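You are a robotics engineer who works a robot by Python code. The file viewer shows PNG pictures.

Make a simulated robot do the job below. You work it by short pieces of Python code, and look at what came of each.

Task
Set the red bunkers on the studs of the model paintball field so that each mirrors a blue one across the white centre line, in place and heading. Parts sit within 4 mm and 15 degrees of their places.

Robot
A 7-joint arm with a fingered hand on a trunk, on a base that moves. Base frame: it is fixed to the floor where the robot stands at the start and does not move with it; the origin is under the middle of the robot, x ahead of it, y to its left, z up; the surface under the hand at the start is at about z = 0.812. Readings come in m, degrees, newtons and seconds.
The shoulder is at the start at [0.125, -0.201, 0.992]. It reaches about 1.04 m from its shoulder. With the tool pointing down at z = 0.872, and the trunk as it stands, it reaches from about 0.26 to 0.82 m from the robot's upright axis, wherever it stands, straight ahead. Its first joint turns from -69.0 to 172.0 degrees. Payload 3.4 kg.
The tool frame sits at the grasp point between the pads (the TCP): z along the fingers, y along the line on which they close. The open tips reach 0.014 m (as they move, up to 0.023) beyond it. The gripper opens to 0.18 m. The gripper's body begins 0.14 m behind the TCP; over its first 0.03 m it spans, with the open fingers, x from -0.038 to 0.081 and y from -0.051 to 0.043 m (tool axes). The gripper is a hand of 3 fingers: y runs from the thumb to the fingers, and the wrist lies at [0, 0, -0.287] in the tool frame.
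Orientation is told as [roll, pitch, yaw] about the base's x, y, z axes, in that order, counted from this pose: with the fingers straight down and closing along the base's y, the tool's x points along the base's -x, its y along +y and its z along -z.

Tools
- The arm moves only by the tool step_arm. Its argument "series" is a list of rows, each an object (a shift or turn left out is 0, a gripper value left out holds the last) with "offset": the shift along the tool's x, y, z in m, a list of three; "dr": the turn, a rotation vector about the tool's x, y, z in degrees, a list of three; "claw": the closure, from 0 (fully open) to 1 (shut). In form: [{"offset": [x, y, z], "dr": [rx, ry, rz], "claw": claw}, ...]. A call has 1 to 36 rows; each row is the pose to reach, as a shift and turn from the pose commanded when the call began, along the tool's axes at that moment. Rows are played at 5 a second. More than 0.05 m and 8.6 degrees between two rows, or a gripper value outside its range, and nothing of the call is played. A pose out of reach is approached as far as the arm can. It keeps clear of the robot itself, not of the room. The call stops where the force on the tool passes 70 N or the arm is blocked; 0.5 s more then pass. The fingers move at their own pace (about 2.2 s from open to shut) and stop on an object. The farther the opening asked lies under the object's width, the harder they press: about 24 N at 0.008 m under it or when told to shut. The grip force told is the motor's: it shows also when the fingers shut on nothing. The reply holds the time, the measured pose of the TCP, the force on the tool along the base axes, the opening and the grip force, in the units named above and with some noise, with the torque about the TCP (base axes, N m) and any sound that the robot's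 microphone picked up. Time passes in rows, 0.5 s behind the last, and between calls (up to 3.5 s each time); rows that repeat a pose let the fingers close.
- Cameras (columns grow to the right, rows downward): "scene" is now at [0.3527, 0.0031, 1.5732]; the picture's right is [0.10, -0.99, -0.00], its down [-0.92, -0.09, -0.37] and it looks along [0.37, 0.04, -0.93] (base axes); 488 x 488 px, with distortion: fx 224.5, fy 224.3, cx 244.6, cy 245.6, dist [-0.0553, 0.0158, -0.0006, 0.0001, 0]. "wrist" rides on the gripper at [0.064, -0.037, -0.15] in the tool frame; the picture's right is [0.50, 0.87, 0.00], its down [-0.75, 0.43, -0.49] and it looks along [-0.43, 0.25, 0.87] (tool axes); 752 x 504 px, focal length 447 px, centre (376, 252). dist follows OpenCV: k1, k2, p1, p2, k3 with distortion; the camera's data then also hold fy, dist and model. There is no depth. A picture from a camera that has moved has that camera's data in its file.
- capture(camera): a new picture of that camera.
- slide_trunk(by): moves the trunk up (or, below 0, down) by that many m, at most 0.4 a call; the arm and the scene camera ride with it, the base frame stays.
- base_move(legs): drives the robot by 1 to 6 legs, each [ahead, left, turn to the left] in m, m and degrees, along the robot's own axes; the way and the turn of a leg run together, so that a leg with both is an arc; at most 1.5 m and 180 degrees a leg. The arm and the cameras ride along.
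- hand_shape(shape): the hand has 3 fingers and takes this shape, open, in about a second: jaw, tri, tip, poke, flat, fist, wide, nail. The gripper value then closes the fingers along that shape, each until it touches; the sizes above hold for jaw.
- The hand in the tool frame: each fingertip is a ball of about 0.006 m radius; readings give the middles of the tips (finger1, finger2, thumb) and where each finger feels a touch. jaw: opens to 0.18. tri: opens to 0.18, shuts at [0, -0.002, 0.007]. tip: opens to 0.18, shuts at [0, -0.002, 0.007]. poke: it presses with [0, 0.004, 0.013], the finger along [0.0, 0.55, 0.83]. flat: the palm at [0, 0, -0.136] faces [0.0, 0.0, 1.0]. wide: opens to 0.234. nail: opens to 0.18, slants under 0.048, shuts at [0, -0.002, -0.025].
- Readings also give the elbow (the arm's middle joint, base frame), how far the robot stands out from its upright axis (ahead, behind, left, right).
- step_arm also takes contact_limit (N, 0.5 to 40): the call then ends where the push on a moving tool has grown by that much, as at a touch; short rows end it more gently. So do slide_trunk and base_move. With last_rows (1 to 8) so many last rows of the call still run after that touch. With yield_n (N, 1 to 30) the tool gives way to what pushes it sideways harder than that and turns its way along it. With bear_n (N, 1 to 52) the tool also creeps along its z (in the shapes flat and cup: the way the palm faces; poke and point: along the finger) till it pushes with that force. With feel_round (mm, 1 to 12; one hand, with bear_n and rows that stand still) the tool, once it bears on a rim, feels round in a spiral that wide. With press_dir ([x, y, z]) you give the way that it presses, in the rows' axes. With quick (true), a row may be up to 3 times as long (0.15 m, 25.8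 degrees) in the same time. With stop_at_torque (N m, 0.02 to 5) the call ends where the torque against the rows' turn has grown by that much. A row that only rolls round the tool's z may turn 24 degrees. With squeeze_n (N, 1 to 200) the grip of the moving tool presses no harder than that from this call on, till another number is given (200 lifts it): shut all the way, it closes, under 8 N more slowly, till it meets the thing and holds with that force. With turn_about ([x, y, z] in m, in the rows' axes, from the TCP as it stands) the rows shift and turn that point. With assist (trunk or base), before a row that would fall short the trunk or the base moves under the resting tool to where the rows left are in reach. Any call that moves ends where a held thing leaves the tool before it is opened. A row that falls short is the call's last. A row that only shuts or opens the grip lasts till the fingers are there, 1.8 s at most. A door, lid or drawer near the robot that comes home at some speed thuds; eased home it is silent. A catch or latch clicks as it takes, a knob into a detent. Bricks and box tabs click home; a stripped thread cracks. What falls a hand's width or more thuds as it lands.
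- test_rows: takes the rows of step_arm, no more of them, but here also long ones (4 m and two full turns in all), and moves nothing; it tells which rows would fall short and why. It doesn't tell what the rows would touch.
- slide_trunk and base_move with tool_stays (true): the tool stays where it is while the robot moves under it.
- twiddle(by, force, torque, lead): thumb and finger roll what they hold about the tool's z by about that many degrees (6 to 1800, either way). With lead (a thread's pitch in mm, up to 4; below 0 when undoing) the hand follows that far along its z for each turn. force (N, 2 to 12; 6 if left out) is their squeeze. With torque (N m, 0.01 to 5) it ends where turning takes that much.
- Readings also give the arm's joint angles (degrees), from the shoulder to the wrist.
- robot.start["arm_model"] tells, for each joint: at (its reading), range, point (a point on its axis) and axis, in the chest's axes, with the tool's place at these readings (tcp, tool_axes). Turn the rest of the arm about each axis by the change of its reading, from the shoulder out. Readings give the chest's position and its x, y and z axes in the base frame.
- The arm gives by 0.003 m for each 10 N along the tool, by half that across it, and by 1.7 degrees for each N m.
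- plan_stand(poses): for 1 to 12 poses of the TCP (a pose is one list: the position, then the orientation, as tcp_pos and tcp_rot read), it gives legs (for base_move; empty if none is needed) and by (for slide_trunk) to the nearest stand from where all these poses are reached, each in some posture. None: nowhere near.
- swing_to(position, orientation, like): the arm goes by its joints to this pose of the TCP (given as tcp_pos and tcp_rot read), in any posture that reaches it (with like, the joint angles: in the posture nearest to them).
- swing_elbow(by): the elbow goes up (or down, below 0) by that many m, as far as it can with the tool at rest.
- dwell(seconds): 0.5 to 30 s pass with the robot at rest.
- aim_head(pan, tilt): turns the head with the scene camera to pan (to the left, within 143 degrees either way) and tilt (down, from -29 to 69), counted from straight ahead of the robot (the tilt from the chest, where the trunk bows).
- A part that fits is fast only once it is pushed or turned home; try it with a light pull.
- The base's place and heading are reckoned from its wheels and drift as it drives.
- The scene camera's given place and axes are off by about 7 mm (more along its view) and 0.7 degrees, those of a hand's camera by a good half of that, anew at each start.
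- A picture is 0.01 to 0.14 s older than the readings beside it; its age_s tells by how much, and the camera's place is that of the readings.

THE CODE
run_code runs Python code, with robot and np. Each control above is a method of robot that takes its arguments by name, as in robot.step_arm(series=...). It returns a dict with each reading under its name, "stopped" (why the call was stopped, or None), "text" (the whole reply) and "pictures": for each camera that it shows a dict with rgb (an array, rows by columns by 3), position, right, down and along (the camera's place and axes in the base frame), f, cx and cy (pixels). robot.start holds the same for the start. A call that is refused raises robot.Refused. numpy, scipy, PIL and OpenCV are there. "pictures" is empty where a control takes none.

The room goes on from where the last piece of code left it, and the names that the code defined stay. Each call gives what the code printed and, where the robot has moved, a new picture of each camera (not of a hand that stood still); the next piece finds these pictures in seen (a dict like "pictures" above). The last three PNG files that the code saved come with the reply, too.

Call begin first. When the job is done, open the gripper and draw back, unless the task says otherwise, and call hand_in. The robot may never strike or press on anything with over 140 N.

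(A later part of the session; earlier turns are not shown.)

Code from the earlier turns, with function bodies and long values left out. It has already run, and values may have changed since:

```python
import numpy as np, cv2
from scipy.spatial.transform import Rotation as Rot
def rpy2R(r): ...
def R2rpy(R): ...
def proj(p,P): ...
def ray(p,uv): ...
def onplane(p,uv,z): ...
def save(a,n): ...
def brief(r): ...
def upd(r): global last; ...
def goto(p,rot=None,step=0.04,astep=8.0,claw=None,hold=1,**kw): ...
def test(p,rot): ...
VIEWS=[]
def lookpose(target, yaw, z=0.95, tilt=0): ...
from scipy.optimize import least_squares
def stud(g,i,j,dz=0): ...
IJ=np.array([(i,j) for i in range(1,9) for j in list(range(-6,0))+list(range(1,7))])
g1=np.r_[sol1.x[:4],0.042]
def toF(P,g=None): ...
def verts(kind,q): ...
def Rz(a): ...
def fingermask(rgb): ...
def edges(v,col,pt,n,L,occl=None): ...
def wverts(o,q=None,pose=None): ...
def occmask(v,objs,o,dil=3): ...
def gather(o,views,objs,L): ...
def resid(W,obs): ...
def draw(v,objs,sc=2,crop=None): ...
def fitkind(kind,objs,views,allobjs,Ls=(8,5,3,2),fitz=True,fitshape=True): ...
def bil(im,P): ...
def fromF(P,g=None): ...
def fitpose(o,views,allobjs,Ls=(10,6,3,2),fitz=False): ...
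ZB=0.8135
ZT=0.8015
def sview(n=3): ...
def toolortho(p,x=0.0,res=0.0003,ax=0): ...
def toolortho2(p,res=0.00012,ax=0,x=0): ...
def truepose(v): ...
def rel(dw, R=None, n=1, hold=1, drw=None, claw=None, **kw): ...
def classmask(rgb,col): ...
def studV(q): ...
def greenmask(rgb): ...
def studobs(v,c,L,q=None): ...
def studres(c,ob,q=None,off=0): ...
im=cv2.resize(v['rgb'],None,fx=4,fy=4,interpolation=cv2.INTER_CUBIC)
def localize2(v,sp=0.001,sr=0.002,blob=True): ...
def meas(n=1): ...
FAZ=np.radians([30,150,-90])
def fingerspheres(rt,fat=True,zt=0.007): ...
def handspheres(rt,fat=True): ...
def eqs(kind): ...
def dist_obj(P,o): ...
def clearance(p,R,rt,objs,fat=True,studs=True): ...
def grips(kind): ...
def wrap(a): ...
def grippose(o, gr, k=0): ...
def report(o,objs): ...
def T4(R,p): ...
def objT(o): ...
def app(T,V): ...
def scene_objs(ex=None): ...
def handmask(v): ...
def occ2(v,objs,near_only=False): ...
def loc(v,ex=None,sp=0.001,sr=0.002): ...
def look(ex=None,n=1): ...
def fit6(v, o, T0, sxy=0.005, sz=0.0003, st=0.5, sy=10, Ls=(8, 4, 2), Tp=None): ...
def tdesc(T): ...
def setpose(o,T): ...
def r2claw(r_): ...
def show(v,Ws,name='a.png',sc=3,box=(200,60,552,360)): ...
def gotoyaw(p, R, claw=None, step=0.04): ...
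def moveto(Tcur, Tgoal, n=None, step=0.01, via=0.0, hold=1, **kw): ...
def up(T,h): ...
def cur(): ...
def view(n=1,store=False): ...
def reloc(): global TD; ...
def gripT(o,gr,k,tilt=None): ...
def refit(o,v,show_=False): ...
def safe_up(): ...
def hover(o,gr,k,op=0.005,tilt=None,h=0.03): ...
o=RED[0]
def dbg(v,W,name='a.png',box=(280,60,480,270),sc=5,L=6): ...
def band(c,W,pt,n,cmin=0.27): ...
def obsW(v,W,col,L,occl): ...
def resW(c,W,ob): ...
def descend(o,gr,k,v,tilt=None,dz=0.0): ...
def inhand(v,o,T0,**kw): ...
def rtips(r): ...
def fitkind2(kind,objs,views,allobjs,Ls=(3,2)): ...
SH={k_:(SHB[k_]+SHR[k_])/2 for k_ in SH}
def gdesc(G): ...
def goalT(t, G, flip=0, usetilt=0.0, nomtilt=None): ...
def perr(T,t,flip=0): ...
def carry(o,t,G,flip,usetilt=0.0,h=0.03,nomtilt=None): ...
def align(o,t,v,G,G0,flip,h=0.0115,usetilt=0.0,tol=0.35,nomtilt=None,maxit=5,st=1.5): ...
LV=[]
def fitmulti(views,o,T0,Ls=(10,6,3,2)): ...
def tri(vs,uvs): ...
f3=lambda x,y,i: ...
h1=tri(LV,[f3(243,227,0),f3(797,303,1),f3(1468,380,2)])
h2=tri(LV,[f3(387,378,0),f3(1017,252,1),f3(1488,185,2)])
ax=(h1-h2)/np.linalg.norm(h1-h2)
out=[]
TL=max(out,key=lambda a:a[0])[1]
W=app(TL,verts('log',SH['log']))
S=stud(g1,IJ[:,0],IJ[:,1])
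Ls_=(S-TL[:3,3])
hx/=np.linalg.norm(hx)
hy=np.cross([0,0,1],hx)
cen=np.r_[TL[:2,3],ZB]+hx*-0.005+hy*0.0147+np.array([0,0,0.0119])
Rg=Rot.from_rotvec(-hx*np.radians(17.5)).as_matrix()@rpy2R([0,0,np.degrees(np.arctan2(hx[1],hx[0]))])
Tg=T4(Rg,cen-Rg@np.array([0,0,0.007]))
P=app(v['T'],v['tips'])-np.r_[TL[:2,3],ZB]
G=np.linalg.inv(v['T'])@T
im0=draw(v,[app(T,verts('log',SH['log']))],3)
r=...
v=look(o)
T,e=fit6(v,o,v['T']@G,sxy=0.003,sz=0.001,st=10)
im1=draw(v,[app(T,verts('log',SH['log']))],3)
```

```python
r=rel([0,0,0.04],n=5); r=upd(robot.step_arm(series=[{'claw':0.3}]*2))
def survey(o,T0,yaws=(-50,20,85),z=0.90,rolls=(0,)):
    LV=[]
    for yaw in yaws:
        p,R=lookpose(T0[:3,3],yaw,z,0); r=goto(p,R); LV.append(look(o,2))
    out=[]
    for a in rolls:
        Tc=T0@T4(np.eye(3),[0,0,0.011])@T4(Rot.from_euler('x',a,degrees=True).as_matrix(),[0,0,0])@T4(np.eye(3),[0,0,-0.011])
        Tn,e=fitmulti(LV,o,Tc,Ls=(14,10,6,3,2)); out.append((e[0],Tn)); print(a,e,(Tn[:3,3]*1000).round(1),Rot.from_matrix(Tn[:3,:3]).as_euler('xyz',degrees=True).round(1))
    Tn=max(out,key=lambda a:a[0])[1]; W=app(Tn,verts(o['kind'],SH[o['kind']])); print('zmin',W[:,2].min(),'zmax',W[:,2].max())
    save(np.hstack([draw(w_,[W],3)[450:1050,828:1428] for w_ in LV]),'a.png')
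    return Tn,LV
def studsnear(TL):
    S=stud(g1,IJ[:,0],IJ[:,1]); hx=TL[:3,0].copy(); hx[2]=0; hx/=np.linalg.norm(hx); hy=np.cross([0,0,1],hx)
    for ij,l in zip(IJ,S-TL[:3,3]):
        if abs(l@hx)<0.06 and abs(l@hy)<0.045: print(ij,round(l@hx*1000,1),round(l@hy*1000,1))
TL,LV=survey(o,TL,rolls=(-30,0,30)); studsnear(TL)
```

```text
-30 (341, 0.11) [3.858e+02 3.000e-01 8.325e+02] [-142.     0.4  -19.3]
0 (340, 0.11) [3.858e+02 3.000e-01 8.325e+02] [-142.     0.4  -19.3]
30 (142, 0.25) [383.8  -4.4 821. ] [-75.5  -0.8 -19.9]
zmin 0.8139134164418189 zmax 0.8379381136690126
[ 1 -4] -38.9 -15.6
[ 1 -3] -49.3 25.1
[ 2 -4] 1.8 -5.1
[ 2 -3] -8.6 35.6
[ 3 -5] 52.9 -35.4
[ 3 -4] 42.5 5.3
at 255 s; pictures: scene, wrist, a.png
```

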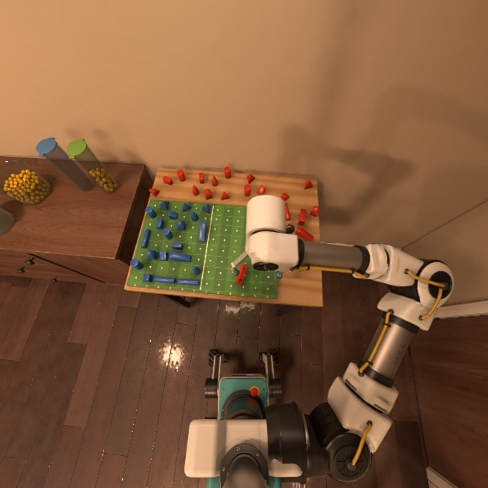

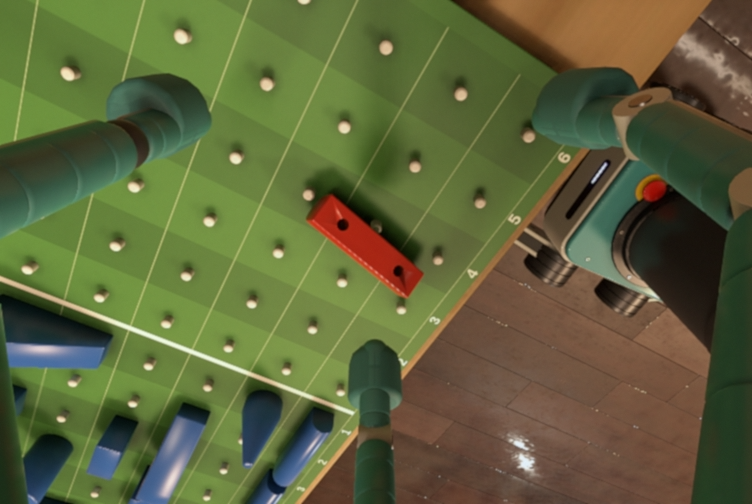

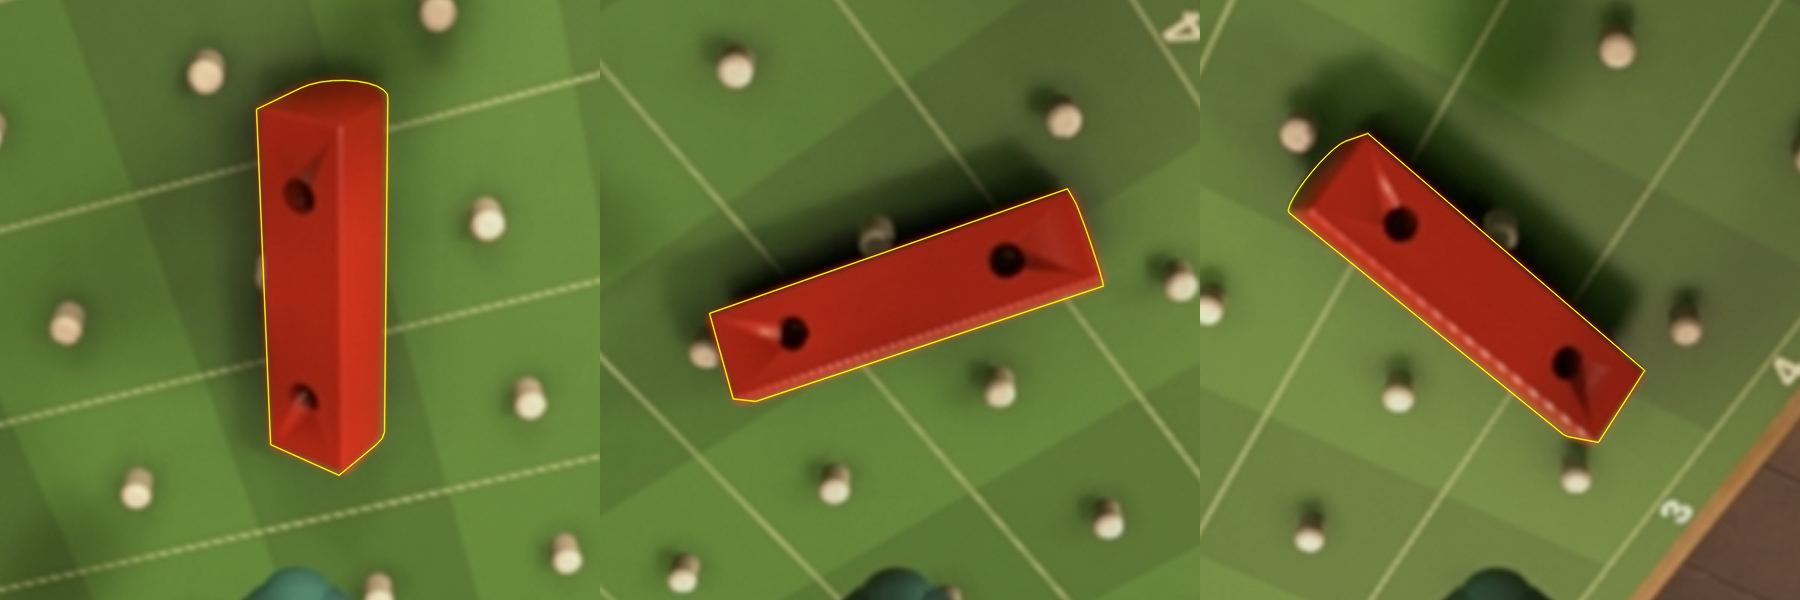

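```python
def axes(TL):
    hx=TL[:3,0].copy(); hx[2]=0; hx/=np.linalg.norm(hx); return hx,np.cross([0,0,1],hx)
hx,hy=axes(TL)
cen=np.r_[TL[:2,3],ZB]+hy*(0.0045+0.0236)+np.array([0,0,0.016])
Rg=rpy2R([0,0,np.degrees(np.arctan2(hy[1],hy[0]))-30]); Tg=T4(Rg,cen+[0,0,0.007])
r=goto(Tg[:3,3]+[0,0,0.06],Rg,claw=r2claw(0.0525),hold=4); v=look(o)
r=moveto(v['T'],up(Tg,0.02)); v=look(o); print((v['T'][:3,3]-Tg[:3,3])*1000,v['ns'])
r=moveto(v['T'],Tg,step=0.003,contact_limit=3); v=look(o); print(r['stopped'],(v['T'][:3,3]-Tg[:3,3])*1000,v['ns'],r.get('touch'))
if np.abs(v['T'][:3,3]-Tg[:3,3]).max()>0.0006: r=moveto(v['T'],Tg,via=0.002); v=look(o)
P=app(v['T'],v['tips'])-np.r_[TL[:2,3],ZB]; print(np.c_[P@hx,P@hy,P[:,2]].round(4)*1000)
r=upd(robot.step_arm(series=[{'claw':1.0}]*5,squeeze_n=6)); print(r['fingertips'],r['finger_force'],r.get('touch'),r['force'])
for i in range(3):
    r=upd(robot.dwell(seconds=1)); print(r['fingertips'],r['finger_force'],r.get('touch'))
v=look(o); T,e=fit6(v,o,TL,sxy=0.004,sz=0.001,st=10,Ls=(12,8,4,2)); print(tdesc(T),Rot.from_matrix(T[:3,:3]).as_euler('xyz',degrees=True).round(1),e)
show(v,[app(T,verts('log',SH['log']))])
```

```text
[ 0.16533983  1.10383514 19.44716424] 28
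None [ 0.04627761  0.80378958 -0.35940413] 21 None
[[-44.6   0.9  16.3]
 [ -0.4  79.7  16.5]
 [ 46.2   0.7  16.7]]
[[0.0419, 0.0236, 0.007], [-0.0199, 0.0118, 0.0066], [0.0004, -0.0485, 0.008]] 0.1 [[0.0391, 0.0193, 0.0067], None, [0.0028, -0.043, 0.0082]] [-0.2, 0.5, 0.2]
[[0.0419, 0.0236, 0.007], [-0.0071, 0.0028, 0.007], [0.0004, -0.0485, 0.008]] 1.7 [[0.0384, 0.0195, 0.007], None, [0.0029, -0.0421, 0.0083]]
[[0.0382, 0.0248, 0.0074], [0.0057, -0.0028, 0.002], [0.0001, -0.0448, 0.0072]] 6.3 [[0.036, 0.0226, 0.0076], None, [0.0016, -0.0422, 0.007]]
[[0.0383, 0.0238, 0.0074], [0.0057, -0.0028, 0.002], [0.0001, -0.0448, 0.0072]] 6.1 [[0.0375, 0.0214, 0.0076], None, [0.0025, -0.0419, 0.0065]]
[387.1   2.3 833.1] tilt 141.8 hd -19.6 [-141.9    1.8  -19.6] (124, 261, 0.11, 0.0)
at 269 s; pictures: scene, wrist, a.png
```

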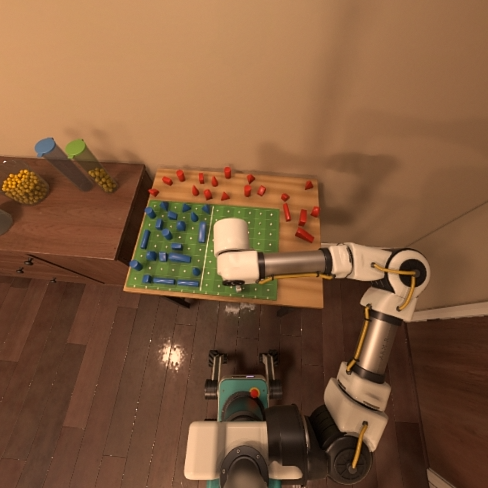

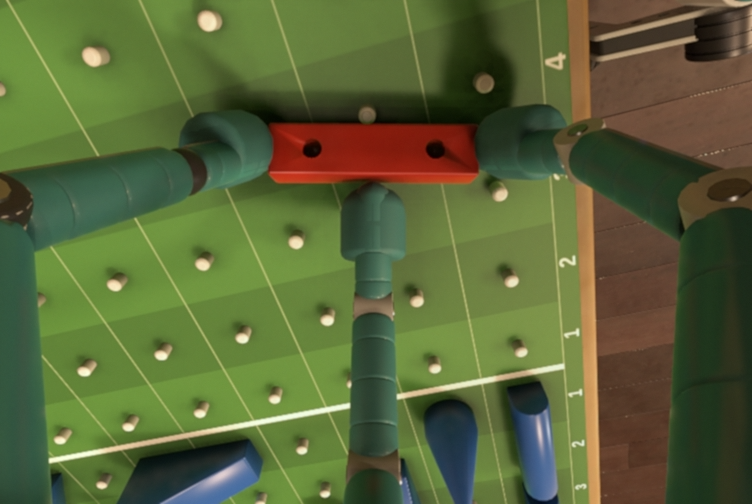

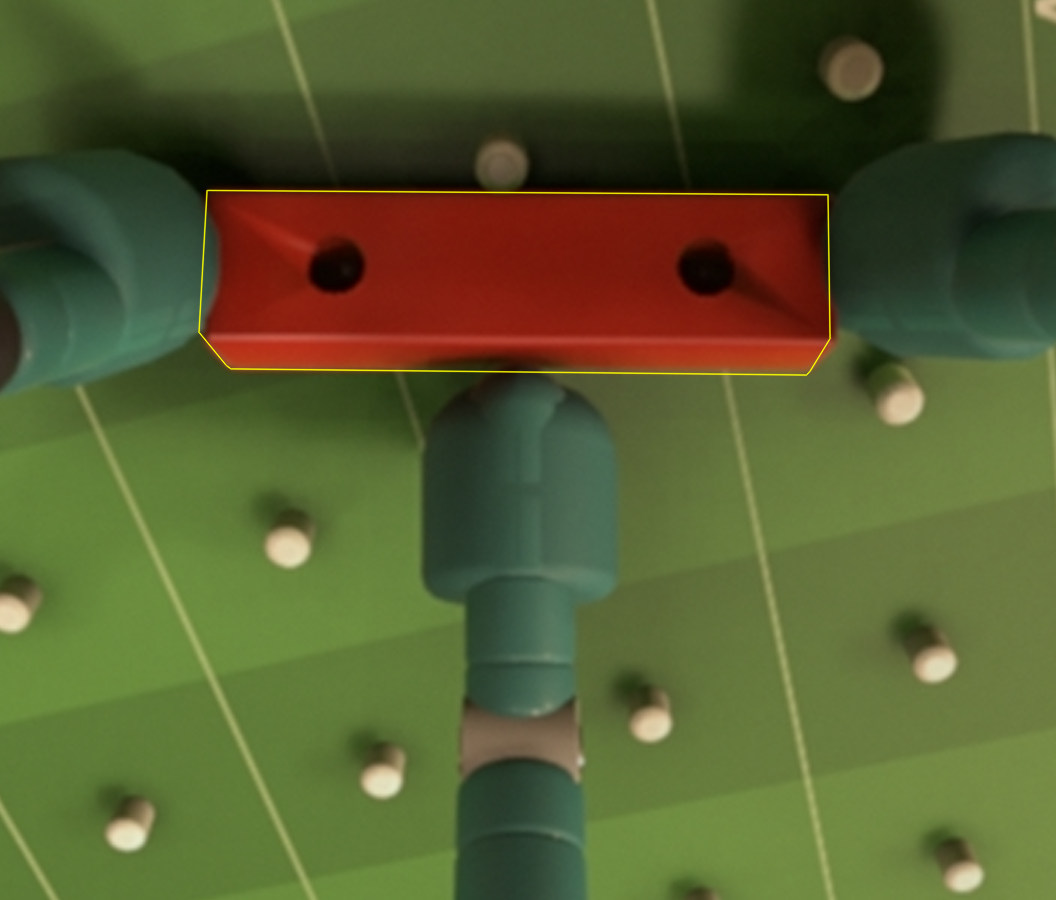

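```python
def eul(T): return Rot.from_matrix(T[:3,:3]).as_euler('xyz',degrees=True).round(1)
G=np.linalg.inv(v['T'])@T
r=upd(robot.step_arm(series=[{'claw':1.0}]*3,squeeze_n=9))
r=rel([0,0,0.014],n=4); print(r['stopped'])
for i in range(2):
    r=upd(robot.dwell(seconds=1.5)); print(r['fingertips'],r['finger_force'],r.get('touch'))
v=look(o); T,e=fit6(v,o,v['T']@G,sxy=0.003,sz=0.001,st=10); print((T[:3,3]*1000).round(1),eul(T),e); G=np.linalg.inv(v['T'])@T
show(v,[app(T,verts('log',SH['log']))])
# goal: on its side on the table, base facing ahead
c=fromF([-0.115,-0.345,ZT+0.0125])
for hd in (85,):
  for roll in (-95,):
    Tt=T4(Rot.from_euler('xyz',[roll,0,hd],degrees=True).as_matrix(),c); Tg=Tt@np.linalg.inv(G); print(Tg[:3,3],R2rpy(Tg[:3,:3]),Tg[:3,2]); print(test(Tg[:3,3],Tg[:3,:3]))
    S=handspheres(0.047); P=app(Tg,S[:,:3]); print((P[:,2]-S[:,3]).min()-ZT, clearance(Tg[:3,3],Tg[:3,:3],0.05,scene_objs(o)))
```

```text
None
[[0.0393, 0.0229, 0.0073], [0.0094, -0.0051, 0.0021], [-0.0002, -0.0462, 0.0069]] 8.9 [[0.0385, 0.0196, 0.0068], [0.0134, -0.0072, 0.004], [0.0022, -0.0421, 0.0072]]
[[0.0393, 0.0229, 0.0073], [0.0094, -0.0051, 0.0021], [-0.0002, -0.0462, 0.0069]] 8.9 [[0.038, 0.02, 0.0074], [0.0129, -0.007, 0.0041], [0.0022, -0.0423, 0.0075]]
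[ 3.891e+02 -3.000e-01  8.481e+02] [-145.3    8.7  -17.2] (125, 261, 0.1, -0.05)
[ 0.34382087 -0.20200541  0.83525901] [ 27.18905988 -44.84167655 127.55952752] [-0.74456867  0.21868425 -0.63070967]
every row is in reach
fingertips at the last pose, as now bent (base frame): [[0.342, -0.241, 0.812], [0.347, -0.203, 0.827], [0.36, -0.164, 0.817]]
-0.004793327094854916 (np.float64(0.028642705424885097), 'rlog1', np.float64(0.18666441011186885))
at 274 s; pictures: scene, wrist, a.png
```

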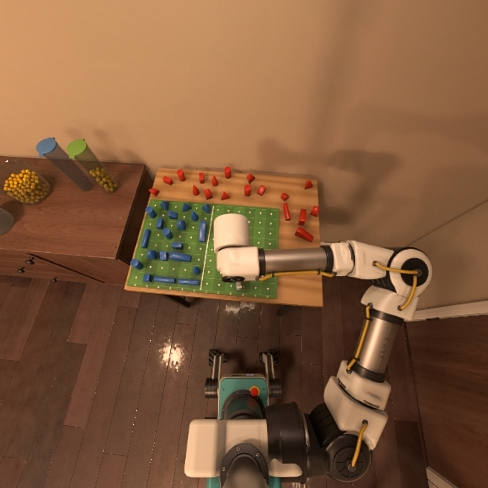

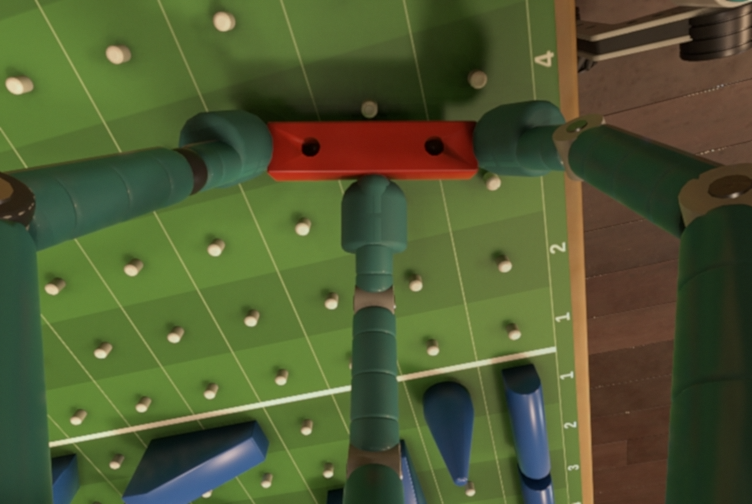

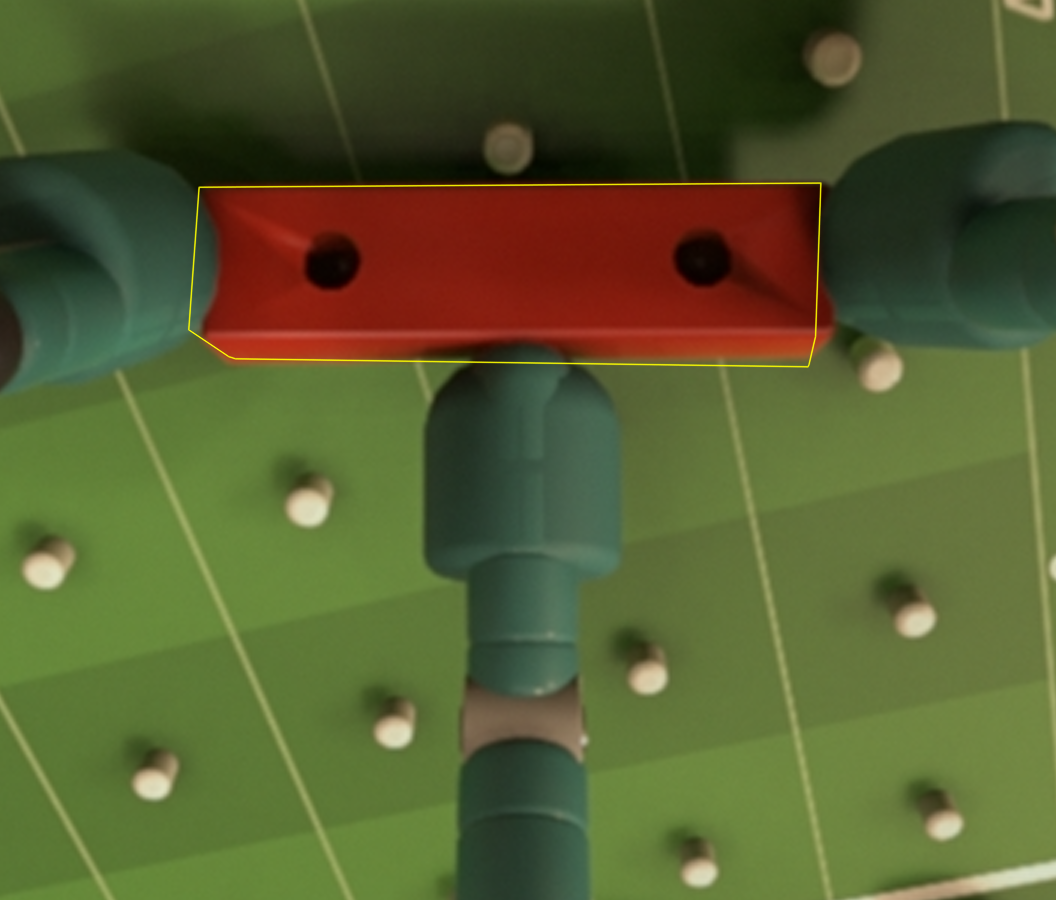

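```python
Tn=T4(Rot.from_euler('xyz',[-142,0,-19.6],degrees=True).as_matrix(),[0.3871,0.0020,0.8331+0.014])
T,e=fit6(v,o,Tn,sxy=0.003,sz=0.0005,st=0.7,sy=3); print((T[:3,3]*1000).round(1),eul(T),e); G=np.linalg.inv(v['T'])@T
Vl=verts('log',SH['log'])
def laypose(uv,roll,hd,gap=0.0):
    R=Rot.from_euler('xyz',[roll,0,hd],degrees=True).as_matrix(); return T4(R,fromF([uv[0],uv[1],ZT+gap-(Vl@R.T)[:,2].min()]))
Tt=laypose((-0.128,-0.335),-97,np.degrees(g1[3])); Tg=Tt@np.linalg.inv(G); print(Tg[:3,3],R2rpy(Tg[:3,:3]),Tg[:3,2]); print(test(Tg[:3,3],Tg[:3,:3]))
S=handspheres(0.052,False); P=app(Tg,S[:,:3]); print((P[:,2]-S[:,3]).min()-ZT, clearance(Tg[:3,3],Tg[:3,:3],0.052,scene_objs(o)))
print('table corner',toF(onplane(VIEWS[14]['cam'],np.array([[216,23.],[220,300]]),ZT)))
r=rel([0,0,0.012],n=2)
p,R=cur(); r=goto([Tg[0,3]+0.01,Tg[1,3]+0.02,p[2]],R,step=0.015); brief(r); assert not r['stopped']
r=goto(Tg[:3,3]+[0,0,0.025],Tg[:3,:3],step=0.01,astep=4); brief(r); print(r['joint angles'])
v=look(o); T,e=fit6(v,o,v['T']@G,sxy=0.002,sz=0.002,st=0.7,sy=1); print((T[:3,3]*1000).round(1),eul(T),e,(Tt[:3,3]*1000).round(1),v['ns'],v['r']['fingertips'])
show(v,[app(T,Vl)])
```

```text
[3.873e+02 4.000e-01 8.472e+02] [-142.    -0.   -19.3] (108, 264, 0.1, -0.02)
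[ 0.34769606 -0.17435743  0.83189752] [ 26.403449   -37.86827019  46.09581843] [ 0.06087261  0.70451328 -0.70707536]
every row is in reach
fingertips at the last pose, as now bent (base frame): [[0.305, -0.182, 0.812], [0.345, -0.18, 0.825], [0.384, -0.189, 0.812]]
-6.837416662597295e-05 (np.float64(0.025415690423242435), 'rlog1', np.float64(0.4131635423222112))
table corner [[-0.18909815 -0.4231058   0.8015    ]
 [ 0.00307977 -0.42426593  0.8015    ]]
t 278.2 pos [0.3607, -0.1376, 0.8624] rot [0.0, 0.5, 40.9] F [0.9, 0.4, -0.7] gap 0.0284 ff 0.0 stop stopped in row 14: the held thing left the tool; the commanded pose is now the measured one
Traceback (most recent call last):
  File "code49", line 11, in <module>
    p,R=cur(); r=goto([Tg[0,3]+0.01,Tg[1,3]+0.02,p[2]],R,step=0.015); brief(r); assert not r['stopped']
                                                                                       ^^^^^^^^^^^^^^^^
AssertionError
at 278 s; pictures: scene, wrist
```

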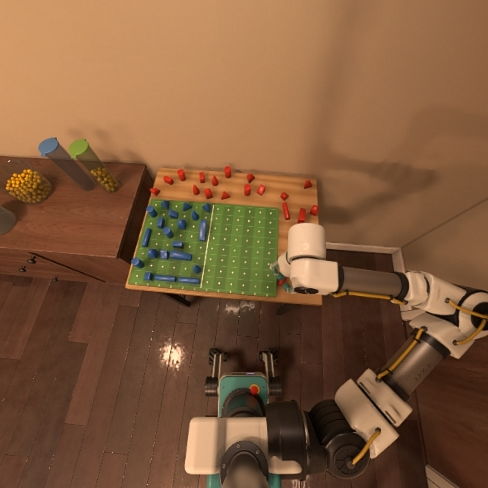

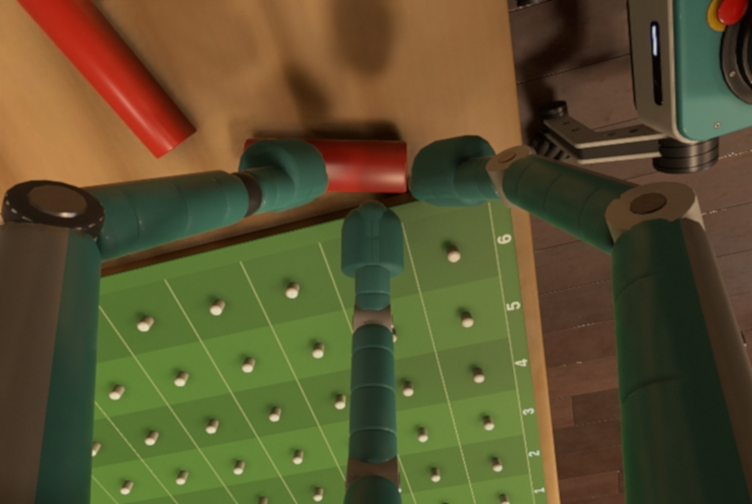

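```python
v=look(o); c0=onplane(v['cam'],np.array([325.,166.]),ZT+0.012); print(c0)
r=rel([0,0,0.04],n=3); r=upd(robot.step_arm(series=[{'claw':0.3}]*2))
T0=T4(Rot.from_euler('xyz',[0,0,-19],degrees=True).as_matrix(),[c0[0],c0[1],ZT])
TL,LV=survey(o,T0,yaws=(40,-30,100),rolls=(0,-90,90))
```

```text
[ 0.37967352 -0.14824323  0.8135    ]
0 (264, 0.19) [ 380.6 -147.6  807.7] [ -2.8  -7.7 -23.2]
-90 (225, 0.26) [ 375.3 -156.2  811.5] [-70.8   1.3 -20.9]
90 (152, 0.82) [ 382.7 -136.2  813.7] [105.1  -1.3 -20.9]
zmin 0.8026051234296804 zmax 0.8333656229737063
at 291 s; pictures: scene, wrist, a.png
```

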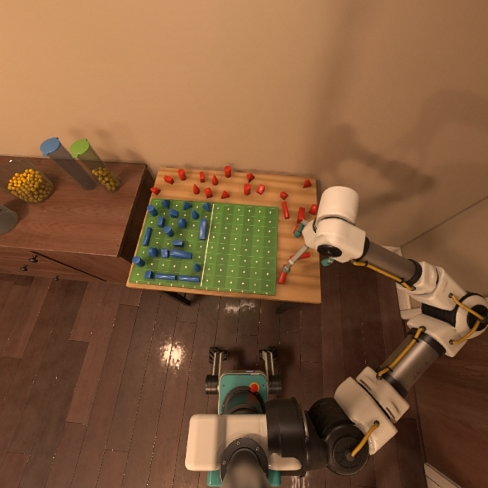

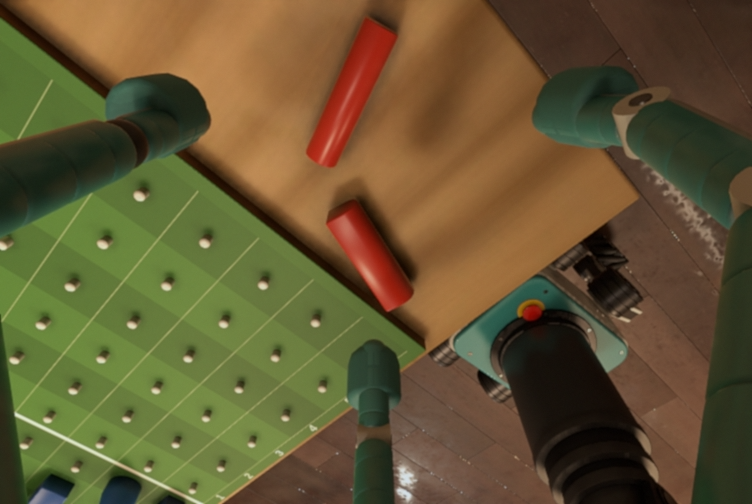

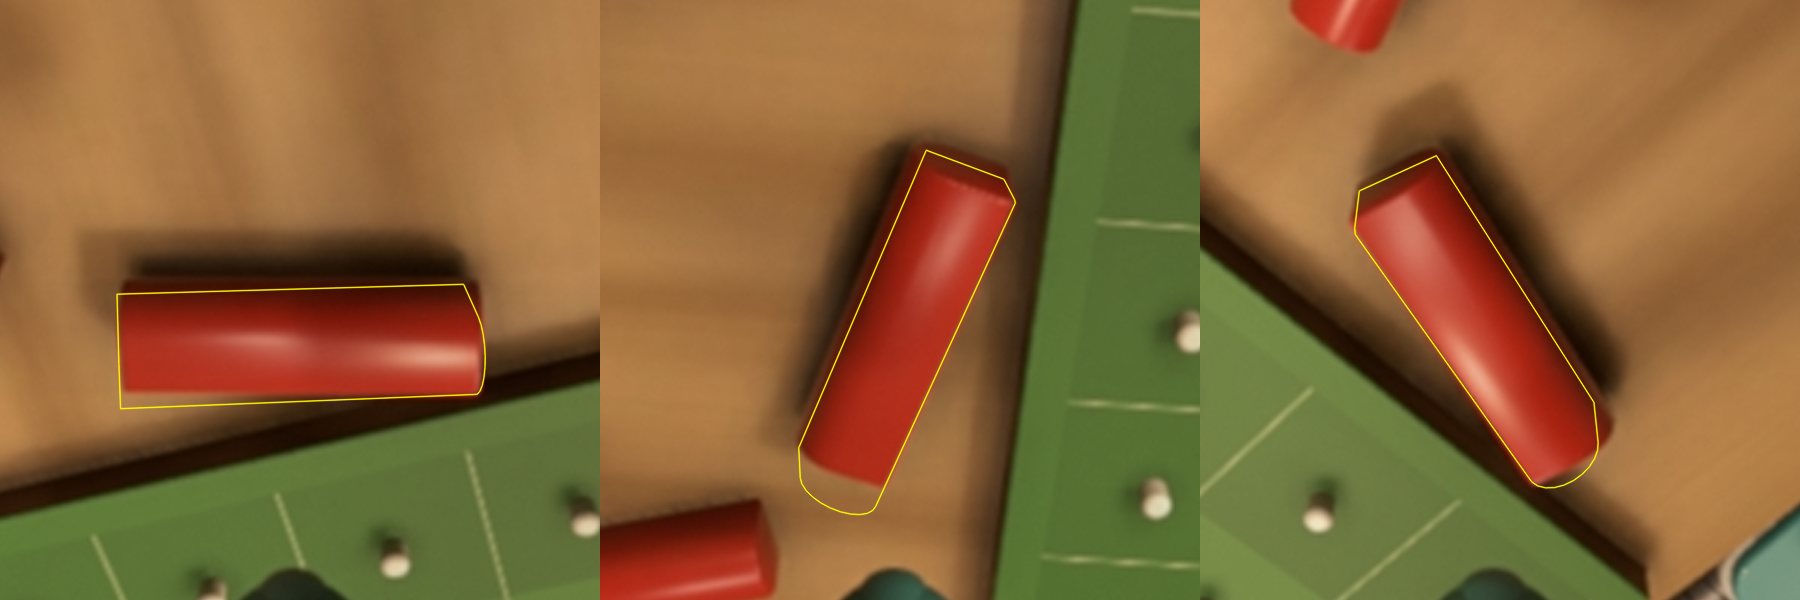

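```python
def fitrest(views,o,roll,x0,Ls=(14,10,6,3,2),zs=None):
    V=verts(o['kind'],SH[o['kind']]); Rr=Rot.from_euler('x',roll,degrees=True).as_matrix(); z=(ZT if zs is None else zs)-(V@Rr.T)[:,2].min(); x=np.array(x0,float)
    mk=lambda x: T4(Rz(x[2])@Rr,[x[0],x[1],z])
    for L in Ls:
        OB=[(w_['cam'],obsW(w_,app(mk(x),V),'r',L,occ2(w_,[b for b in scene_objs(o) if b['col']=='r'],True))) for w_ in views]; OB=[a for a in OB if a[1] is not None]
        so=least_squares(lambda x: np.concatenate([resW(c,app(mk(x),V),e) for c,e in OB]),x,loss='soft_l1',f_scale=1.0,x_scale=0.001); x=so.x
    return mk(x),(int(np.sum(np.abs(so.fun)<0.8)),round(float(np.median(np.abs(so.fun))),2))
hx,hy=axes(TL); out=[]
for roll,ds in ((0,0),(90,0.010),(-90,-0.010)):
    T,e=fitrest(LV,o,roll,[0.378+hy[0]*ds,-0.148+hy[1]*ds,np.radians(-21)]); print(roll,e,(T[:3,3]*1000).round(1),eul(T)); out.append((e[0],T))
TL=max(out,key=lambda a:a[0])[1]; W=app(TL,Vl); print(toF(W).min(0),toF(W).max(0))
save(np.hstack([draw(w_,[W],3)[450:1050,828:1428] for w_ in LV]),'a.png')
```

```text
0 (181, 0.66) [ 379.9 -144.7  801.5] [  0.    0.  -21.7]
90 (170, 0.47) [ 382.7 -137.5  809.9] [ 90.    0.  -21.1]
-90 (122, 0.81) [ 376.3 -154.4  809.9] [-90.   0. -20.]
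[-0.13529871 -0.30485438  0.8015    ] [-0.06263547 -0.26821784  0.8226    ]
at 291 s; pictures: a.png
```

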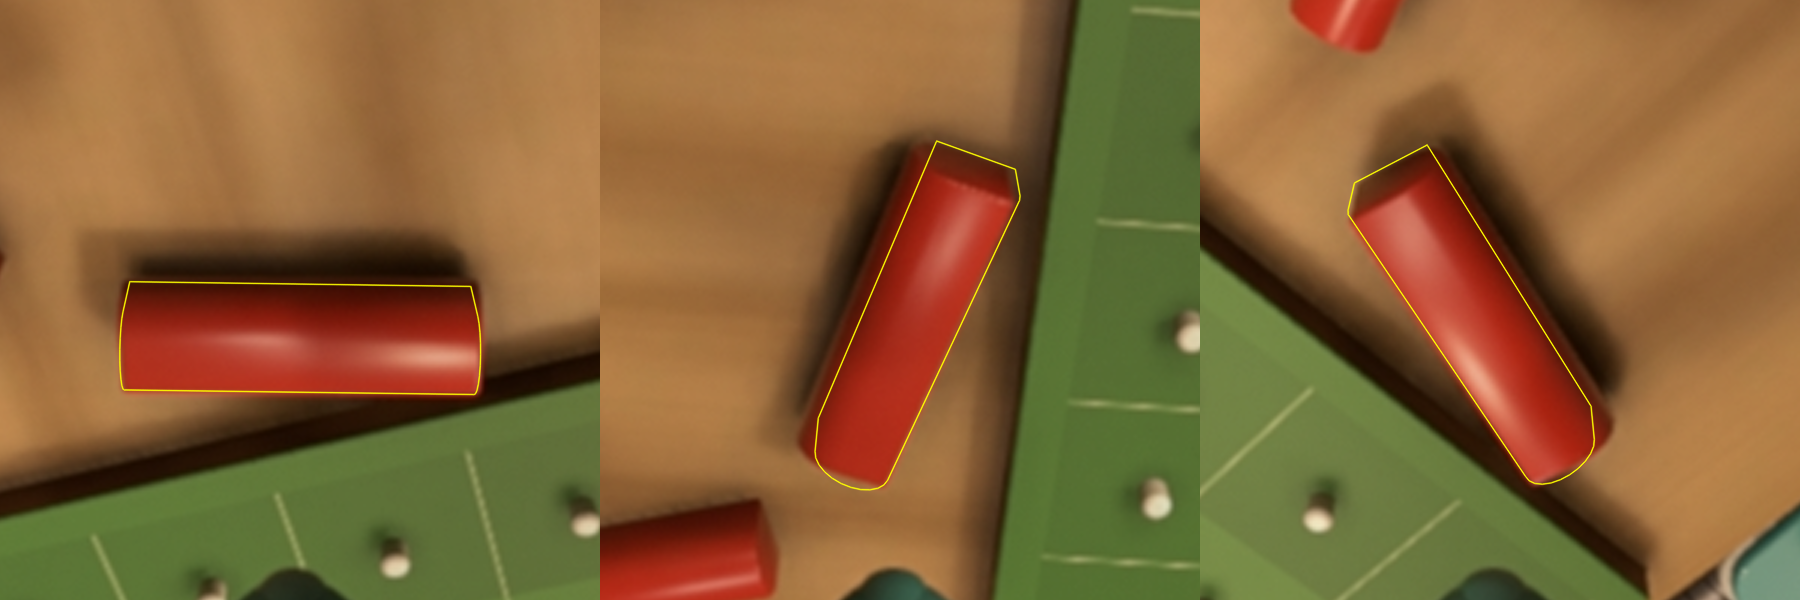

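```python
cc=np.array([0.379,-0.148,ZT+0.01]); EV=[]
for yaw,tl,z in ((-51,-20,0.88),(-141,0,0.90)):
    p,R=lookpose(cc,yaw,z,tl); tx=test(p,R); print(p,R2rpy(R),tx[:100])
    if tx.startswith('every'):
        r=gotoyaw(p,R); EV.append(look(o,3))
save(np.hstack([cv2.resize(w_['rgb'][172:332,296:456],None,fx=5,fy=5,interpolation=cv2.INTER_CUBIC) for w_ in EV]),'a.png')
```

```text
[ 0.29016379 -0.11384585  0.88      ] [ 10.3140857  -17.22889136 -52.56665441] would fall short: row 5, 6, 7, 8 (row 5: joint 1, 4 at its end (1 is at the shoulder); short by 0.00
[ 0.40099148 -0.09084898  0.9       ] [   0.    0. -141.] would fall short: row 4, 5, 6 (row 4: joint 6, 7 at its end (1 is at the shoulder); short by 0.013 m
Traceback (most recent call last):
  File "code52", line 7, in <module>
    save(np.hstack([cv2.resize(w_['rgb'][172:332,296:456],None,fx=5,fy=5,interpolation=cv2.INTER_CUBIC) for w_ in EV]),'a.png')
         ~~~~~~~~~^^^^^^^^^^^^^^^^^^^^^^^^^^^^^^^^^^^^^^^^^^^^^^^^^^^^^^^^^^^^^^^^^^^^^^^^^^^^^^^^^^^^^^^^^^^^^^^^^^^^
ValueError: need at least one array to concatenate
at 291 s; pictures: scene, wrist
```

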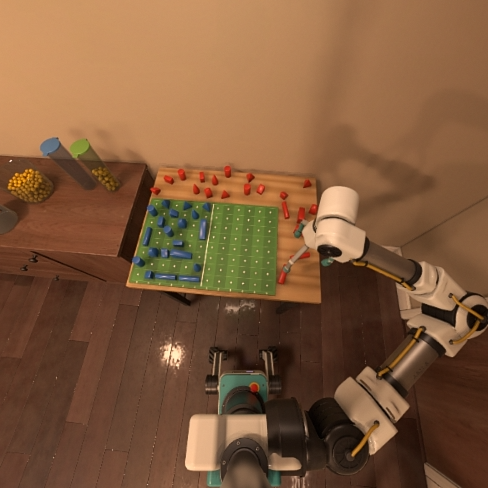

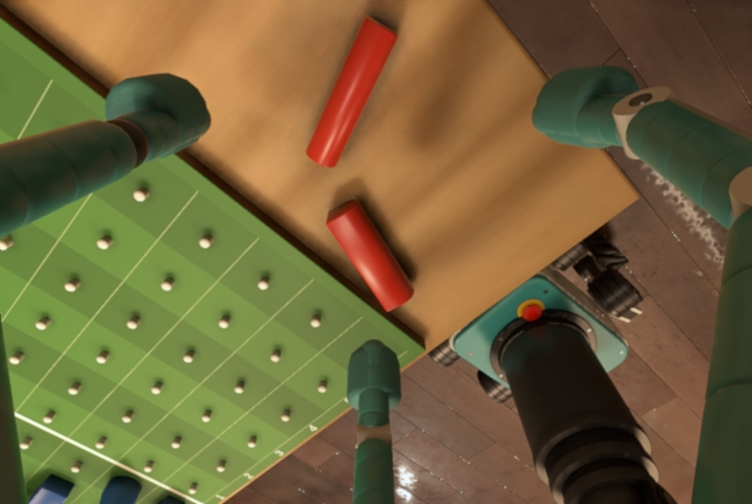

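```python
EV=[]
for yaw,tl,z,back in ((129,-15,0.885,0.0),(-51,0,0.88,0.02),(-100,0,0.89,0.0)):
    p,R=lookpose(cc,yaw,z,tl); a=np.radians(yaw+30); p[:2]-=back*np.array([np.cos(a),np.sin(a)])
    if yaw==-100: print(test(p,R)[:80])
    if yaw==-51: r=gotoyaw(p+[0,0,0.03],R)
    tx=test(p,R); print(p,R2rpy(R),tx[:100])
    if tx.startswith('every'):
        r=gotoyaw(p,R); EV.append(look(o,3))
def crop(w_,P,h=70,sc=4):
    u=proj(w_['cam'],P); return cv2.resize(cv2.getRectSubPix(w_['rgb'],(2*h,2*h),(float(round(u[0])),float(round(u[1])))),None,fx=sc,fy=sc,interpolation=cv2.INTER_CUBIC)
save((255*(np.hstack([crop(w_,cc) for w_ in EV])/255)**0.7).astype(np.uint8),'a.png')
```

```text
[ 0.45913695 -0.1788148   0.885     ] [  7.63073238 -12.95215974 128.13254876] every row is in reach
fingertips at the last pose, as now bent (base frame): [[0.467, -0.246, 0.869]
[ 0.31375866 -0.12290355  0.88      ] [  0.   0. -51.] every row is in reach
fingertips at the last pose, as now bent (base frame): [[0.301, -0.056, 0.873]
every row is in reach
fingertips at the last pose, as now bent (base frame): [[0
[ 0.36004075 -0.09576535  0.89      ] [   0.    0. -100.] every row is in reach
fingertips at the last pose, as now bent (base frame): [[0.403, -0.043, 0.884]
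at 303 s; pictures: scene, wrist, a.png
```

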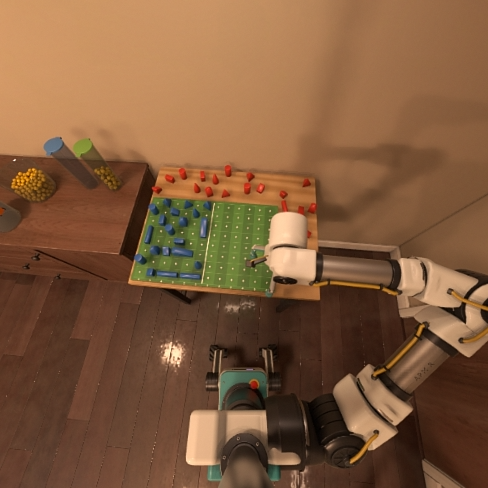

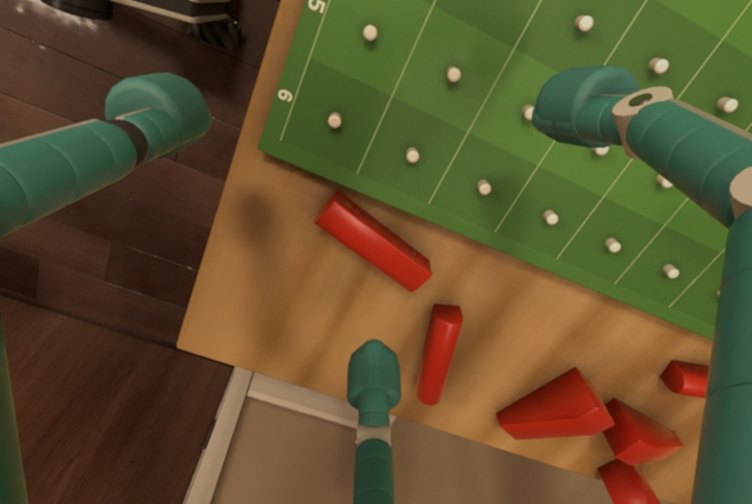

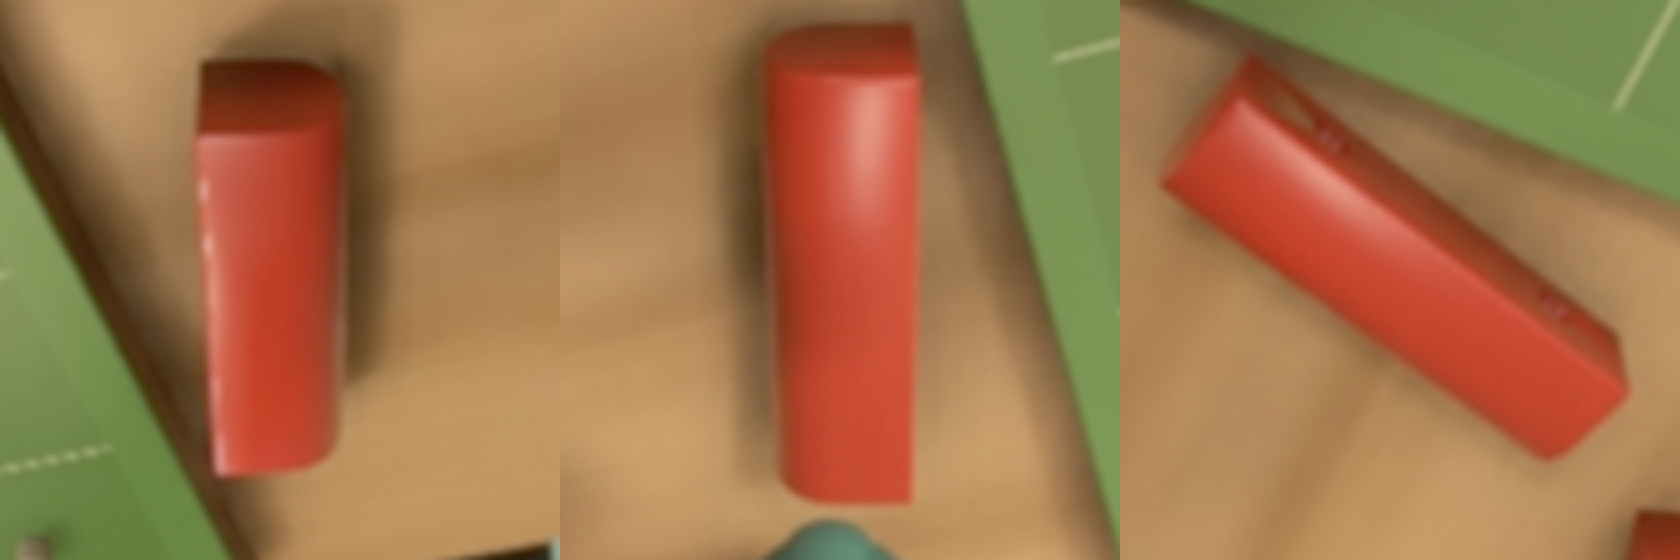

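```python
AV=LV+EV; q=SH['log'].copy(); x=np.array([0.3827,-0.1375,np.radians(-21.1),0,0])
def mkq(y):
    q_=y[:4]; V=verts('log',q_); Rr=Rot.from_euler('x',90+y[7],degrees=True).as_matrix(); z=ZT+y[8]/1000-(V@Rr.T)[:,2].min()
    T=T4(Rz(y[6])@Rr,[y[4]/1000,y[5]/1000,z]); return app(T,V),T
y=np.r_[q,382.7,-137.5,np.radians(-21.1),0,0]
for L in (10,6,4,3,2):
    OB=[(w_['cam'],obsW(w_,mkq(y)[0],'r',L,occ2(w_,[b for b in scene_objs(o) if b['col']=='r'],True))) for w_ in AV]; OB=[a for a in OB if a[1] is not None]
    so=least_squares(lambda y: np.concatenate([resW(c,mkq(y)[0],e) for c,e in OB]+[[y[7]*1.0,y[8]*1.0]]),y,loss='soft_l1',f_scale=1.0); y=so.x
    print(y.round(2),np.sum(np.abs(so.fun)<0.8),len(so.fun),np.median(np.abs(so.fun)).round(2))
print([(w_['ns'],w_['nl'],(w_['dp'][:3]*1000).round(1)) for w_ in AV])
W,TL=mkq(y)
def cropd(w_,W,h=70,sc=4):
    u=proj(w_['cam'],W.mean(0)).round().astype(int); im=draw(w_,[W],sc); im=cv2.copyMakeBorder(im,h*sc,h*sc,h*sc,h*sc,cv2.BORDER_CONSTANT); return im[u[1]*sc:(u[1]+2*h)*sc,u[0]*sc:(u[0]+2*h)*sc]
save(np.vstack([np.hstack([cropd(w_,W) for w_ in ws]) for ws in (LV,EV)]),'a.png')
```

```text
[ 3.5130e+01  4.9400e+00  1.3140e+01  1.9240e+01  3.8251e+02 -1.3795e+02
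 -3.7000e-01 -0.0000e+00  8.2000e+00] 536 838 0.48
[ 3.5460e+01  3.6100e+00  1.7330e+01  1.9480e+01  3.8249e+02 -1.3769e+02
 -3.7000e-01  4.4600e+00  9.6700e+00] 506 831 0.56
[ 3.5680e+01  2.6300e+00  1.8050e+01  1.9540e+01  3.8232e+02 -1.3779e+02
 -3.7000e-01  1.0290e+01  1.0300e+01] 518 828 0.64
[ 3.5830e+01  1.6900e+00  1.8340e+01  1.9770e+01  3.8224e+02 -1.3786e+02
 -3.7000e-01  1.3280e+01  1.1360e+01] 513 799 0.57
[ 3.5840e+01  1.3000e+00  1.6890e+01  1.9760e+01  3.8219e+02 -1.3789e+02
 -3.7000e-01  1.2290e+01  1.2650e+01] 515 739 0.43
[(31, 2, array([-2.8, -0.7,  1. ])), (34, 3, array([-0.8, -1.6,  0.9])), (29, 1, array([-0.7, -0.5,  0.5])), (11, 1, array([-1.9, -1.4, -0.8])), (23, 2, array([-0.4, -0.3,  1.4])), (13, 2, array([-1.6, -0.9,  0.1]))]
at 303 s; pictures: a.png
```

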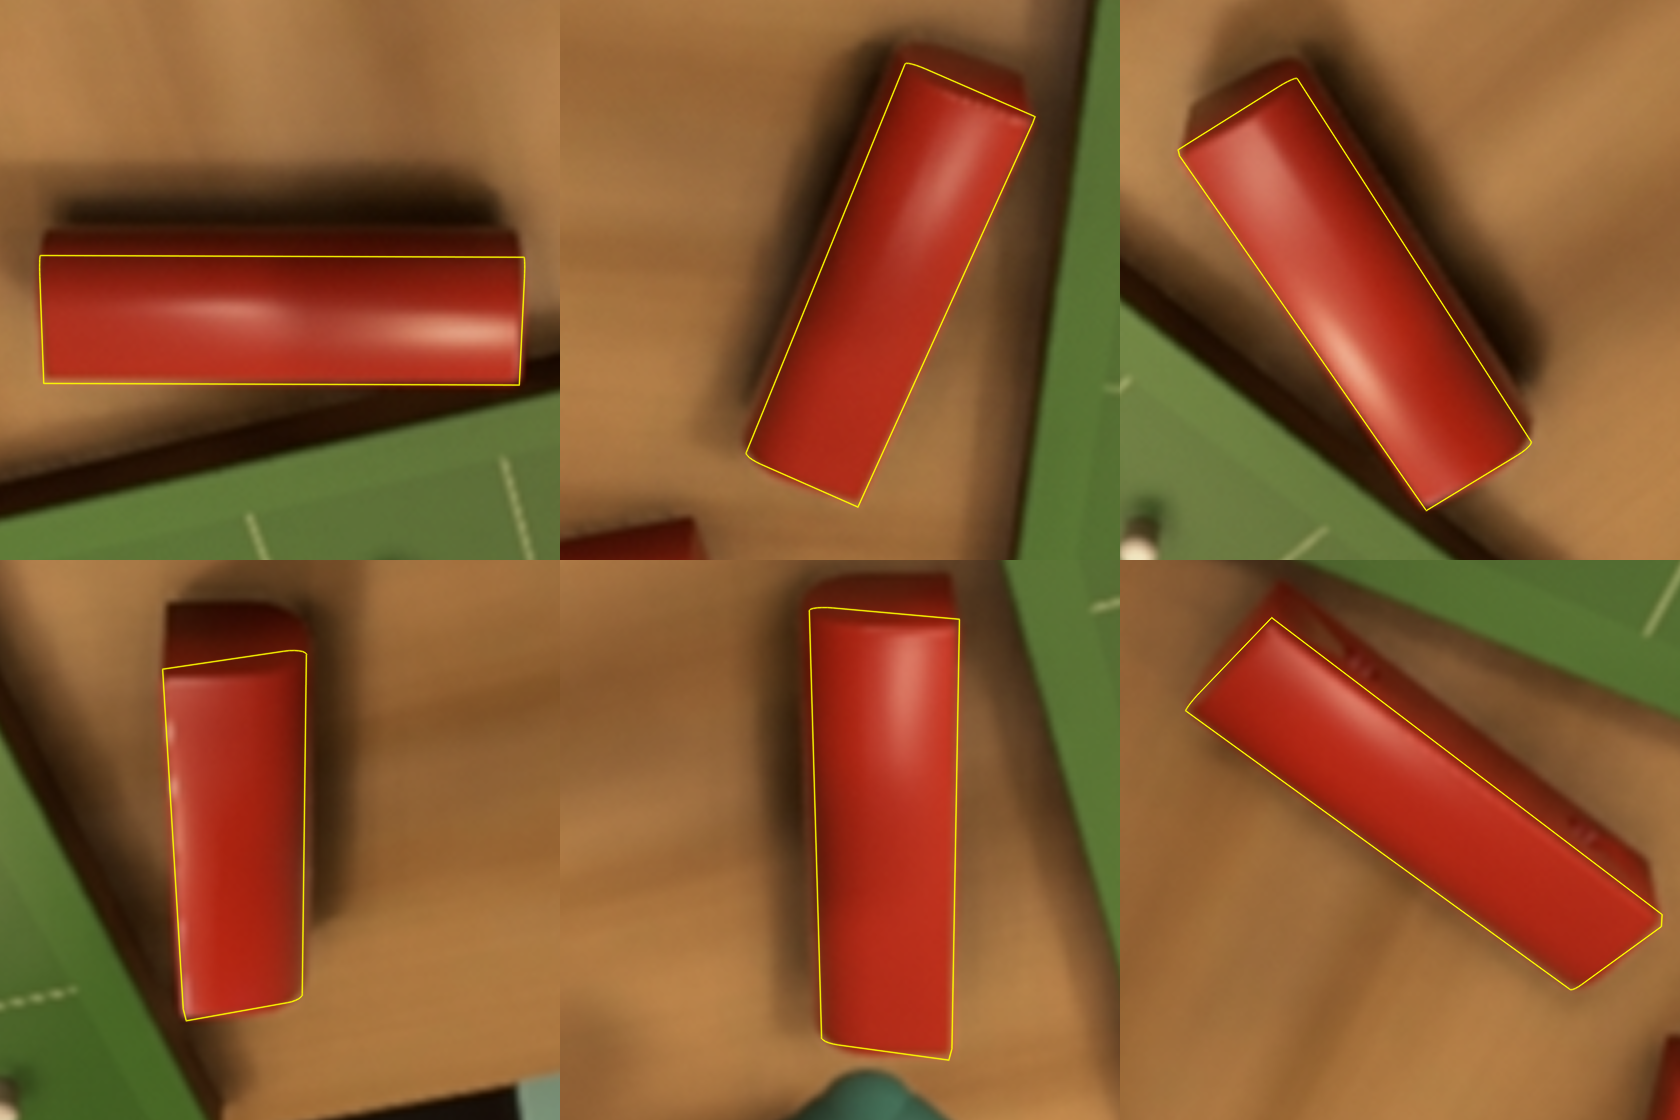

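```python
import matplotlib
matplotlib.use('Agg'); import matplotlib.pyplot as plt
fig,ax=plt.subplots(2,3,figsize=(16,10))
for a,w_ in zip(ax.ravel(),AV):
    f=crop(w_,cc,70,1).astype(float); im=a.imshow((f[...,0]+1)/(f[...,1]+1),vmin=1.3,vmax=3.3,cmap='turbo')
plt.colorbar(im); plt.tight_layout(); plt.savefig('a.png',dpi=90); plt.close()
```

```text
Traceback (most recent call last):
  File "code55", line 2, in <module>
    import matplotlib
ModuleNotFoundError: No module named 'matplotlib'
at 303 s; pictures: none, as the robot has not moved
```

```python
ims=[]
for w_ in AV:
    f=crop(w_,cc,70,1).astype(float); q=(f[...,0]+1)/(f[...,1]+1)
    pal=np.array([[0,0,0],[0,0,255],[0,255,255],[0,200,0],[255,255,0],[255,128,0],[255,0,0]],np.uint8)
    ims.append(cv2.resize(pal[np.digitize(q,[1.6,1.8,2.0,2.2,2.5,3.0])],None,fx=3,fy=3,interpolation=cv2.INTER_NEAREST))
save(np.vstack([np.hstack(ims[:3]),np.hstack(ims[3:])]),'a.png')
```

```text
at 303 s; pictures: a.png
```

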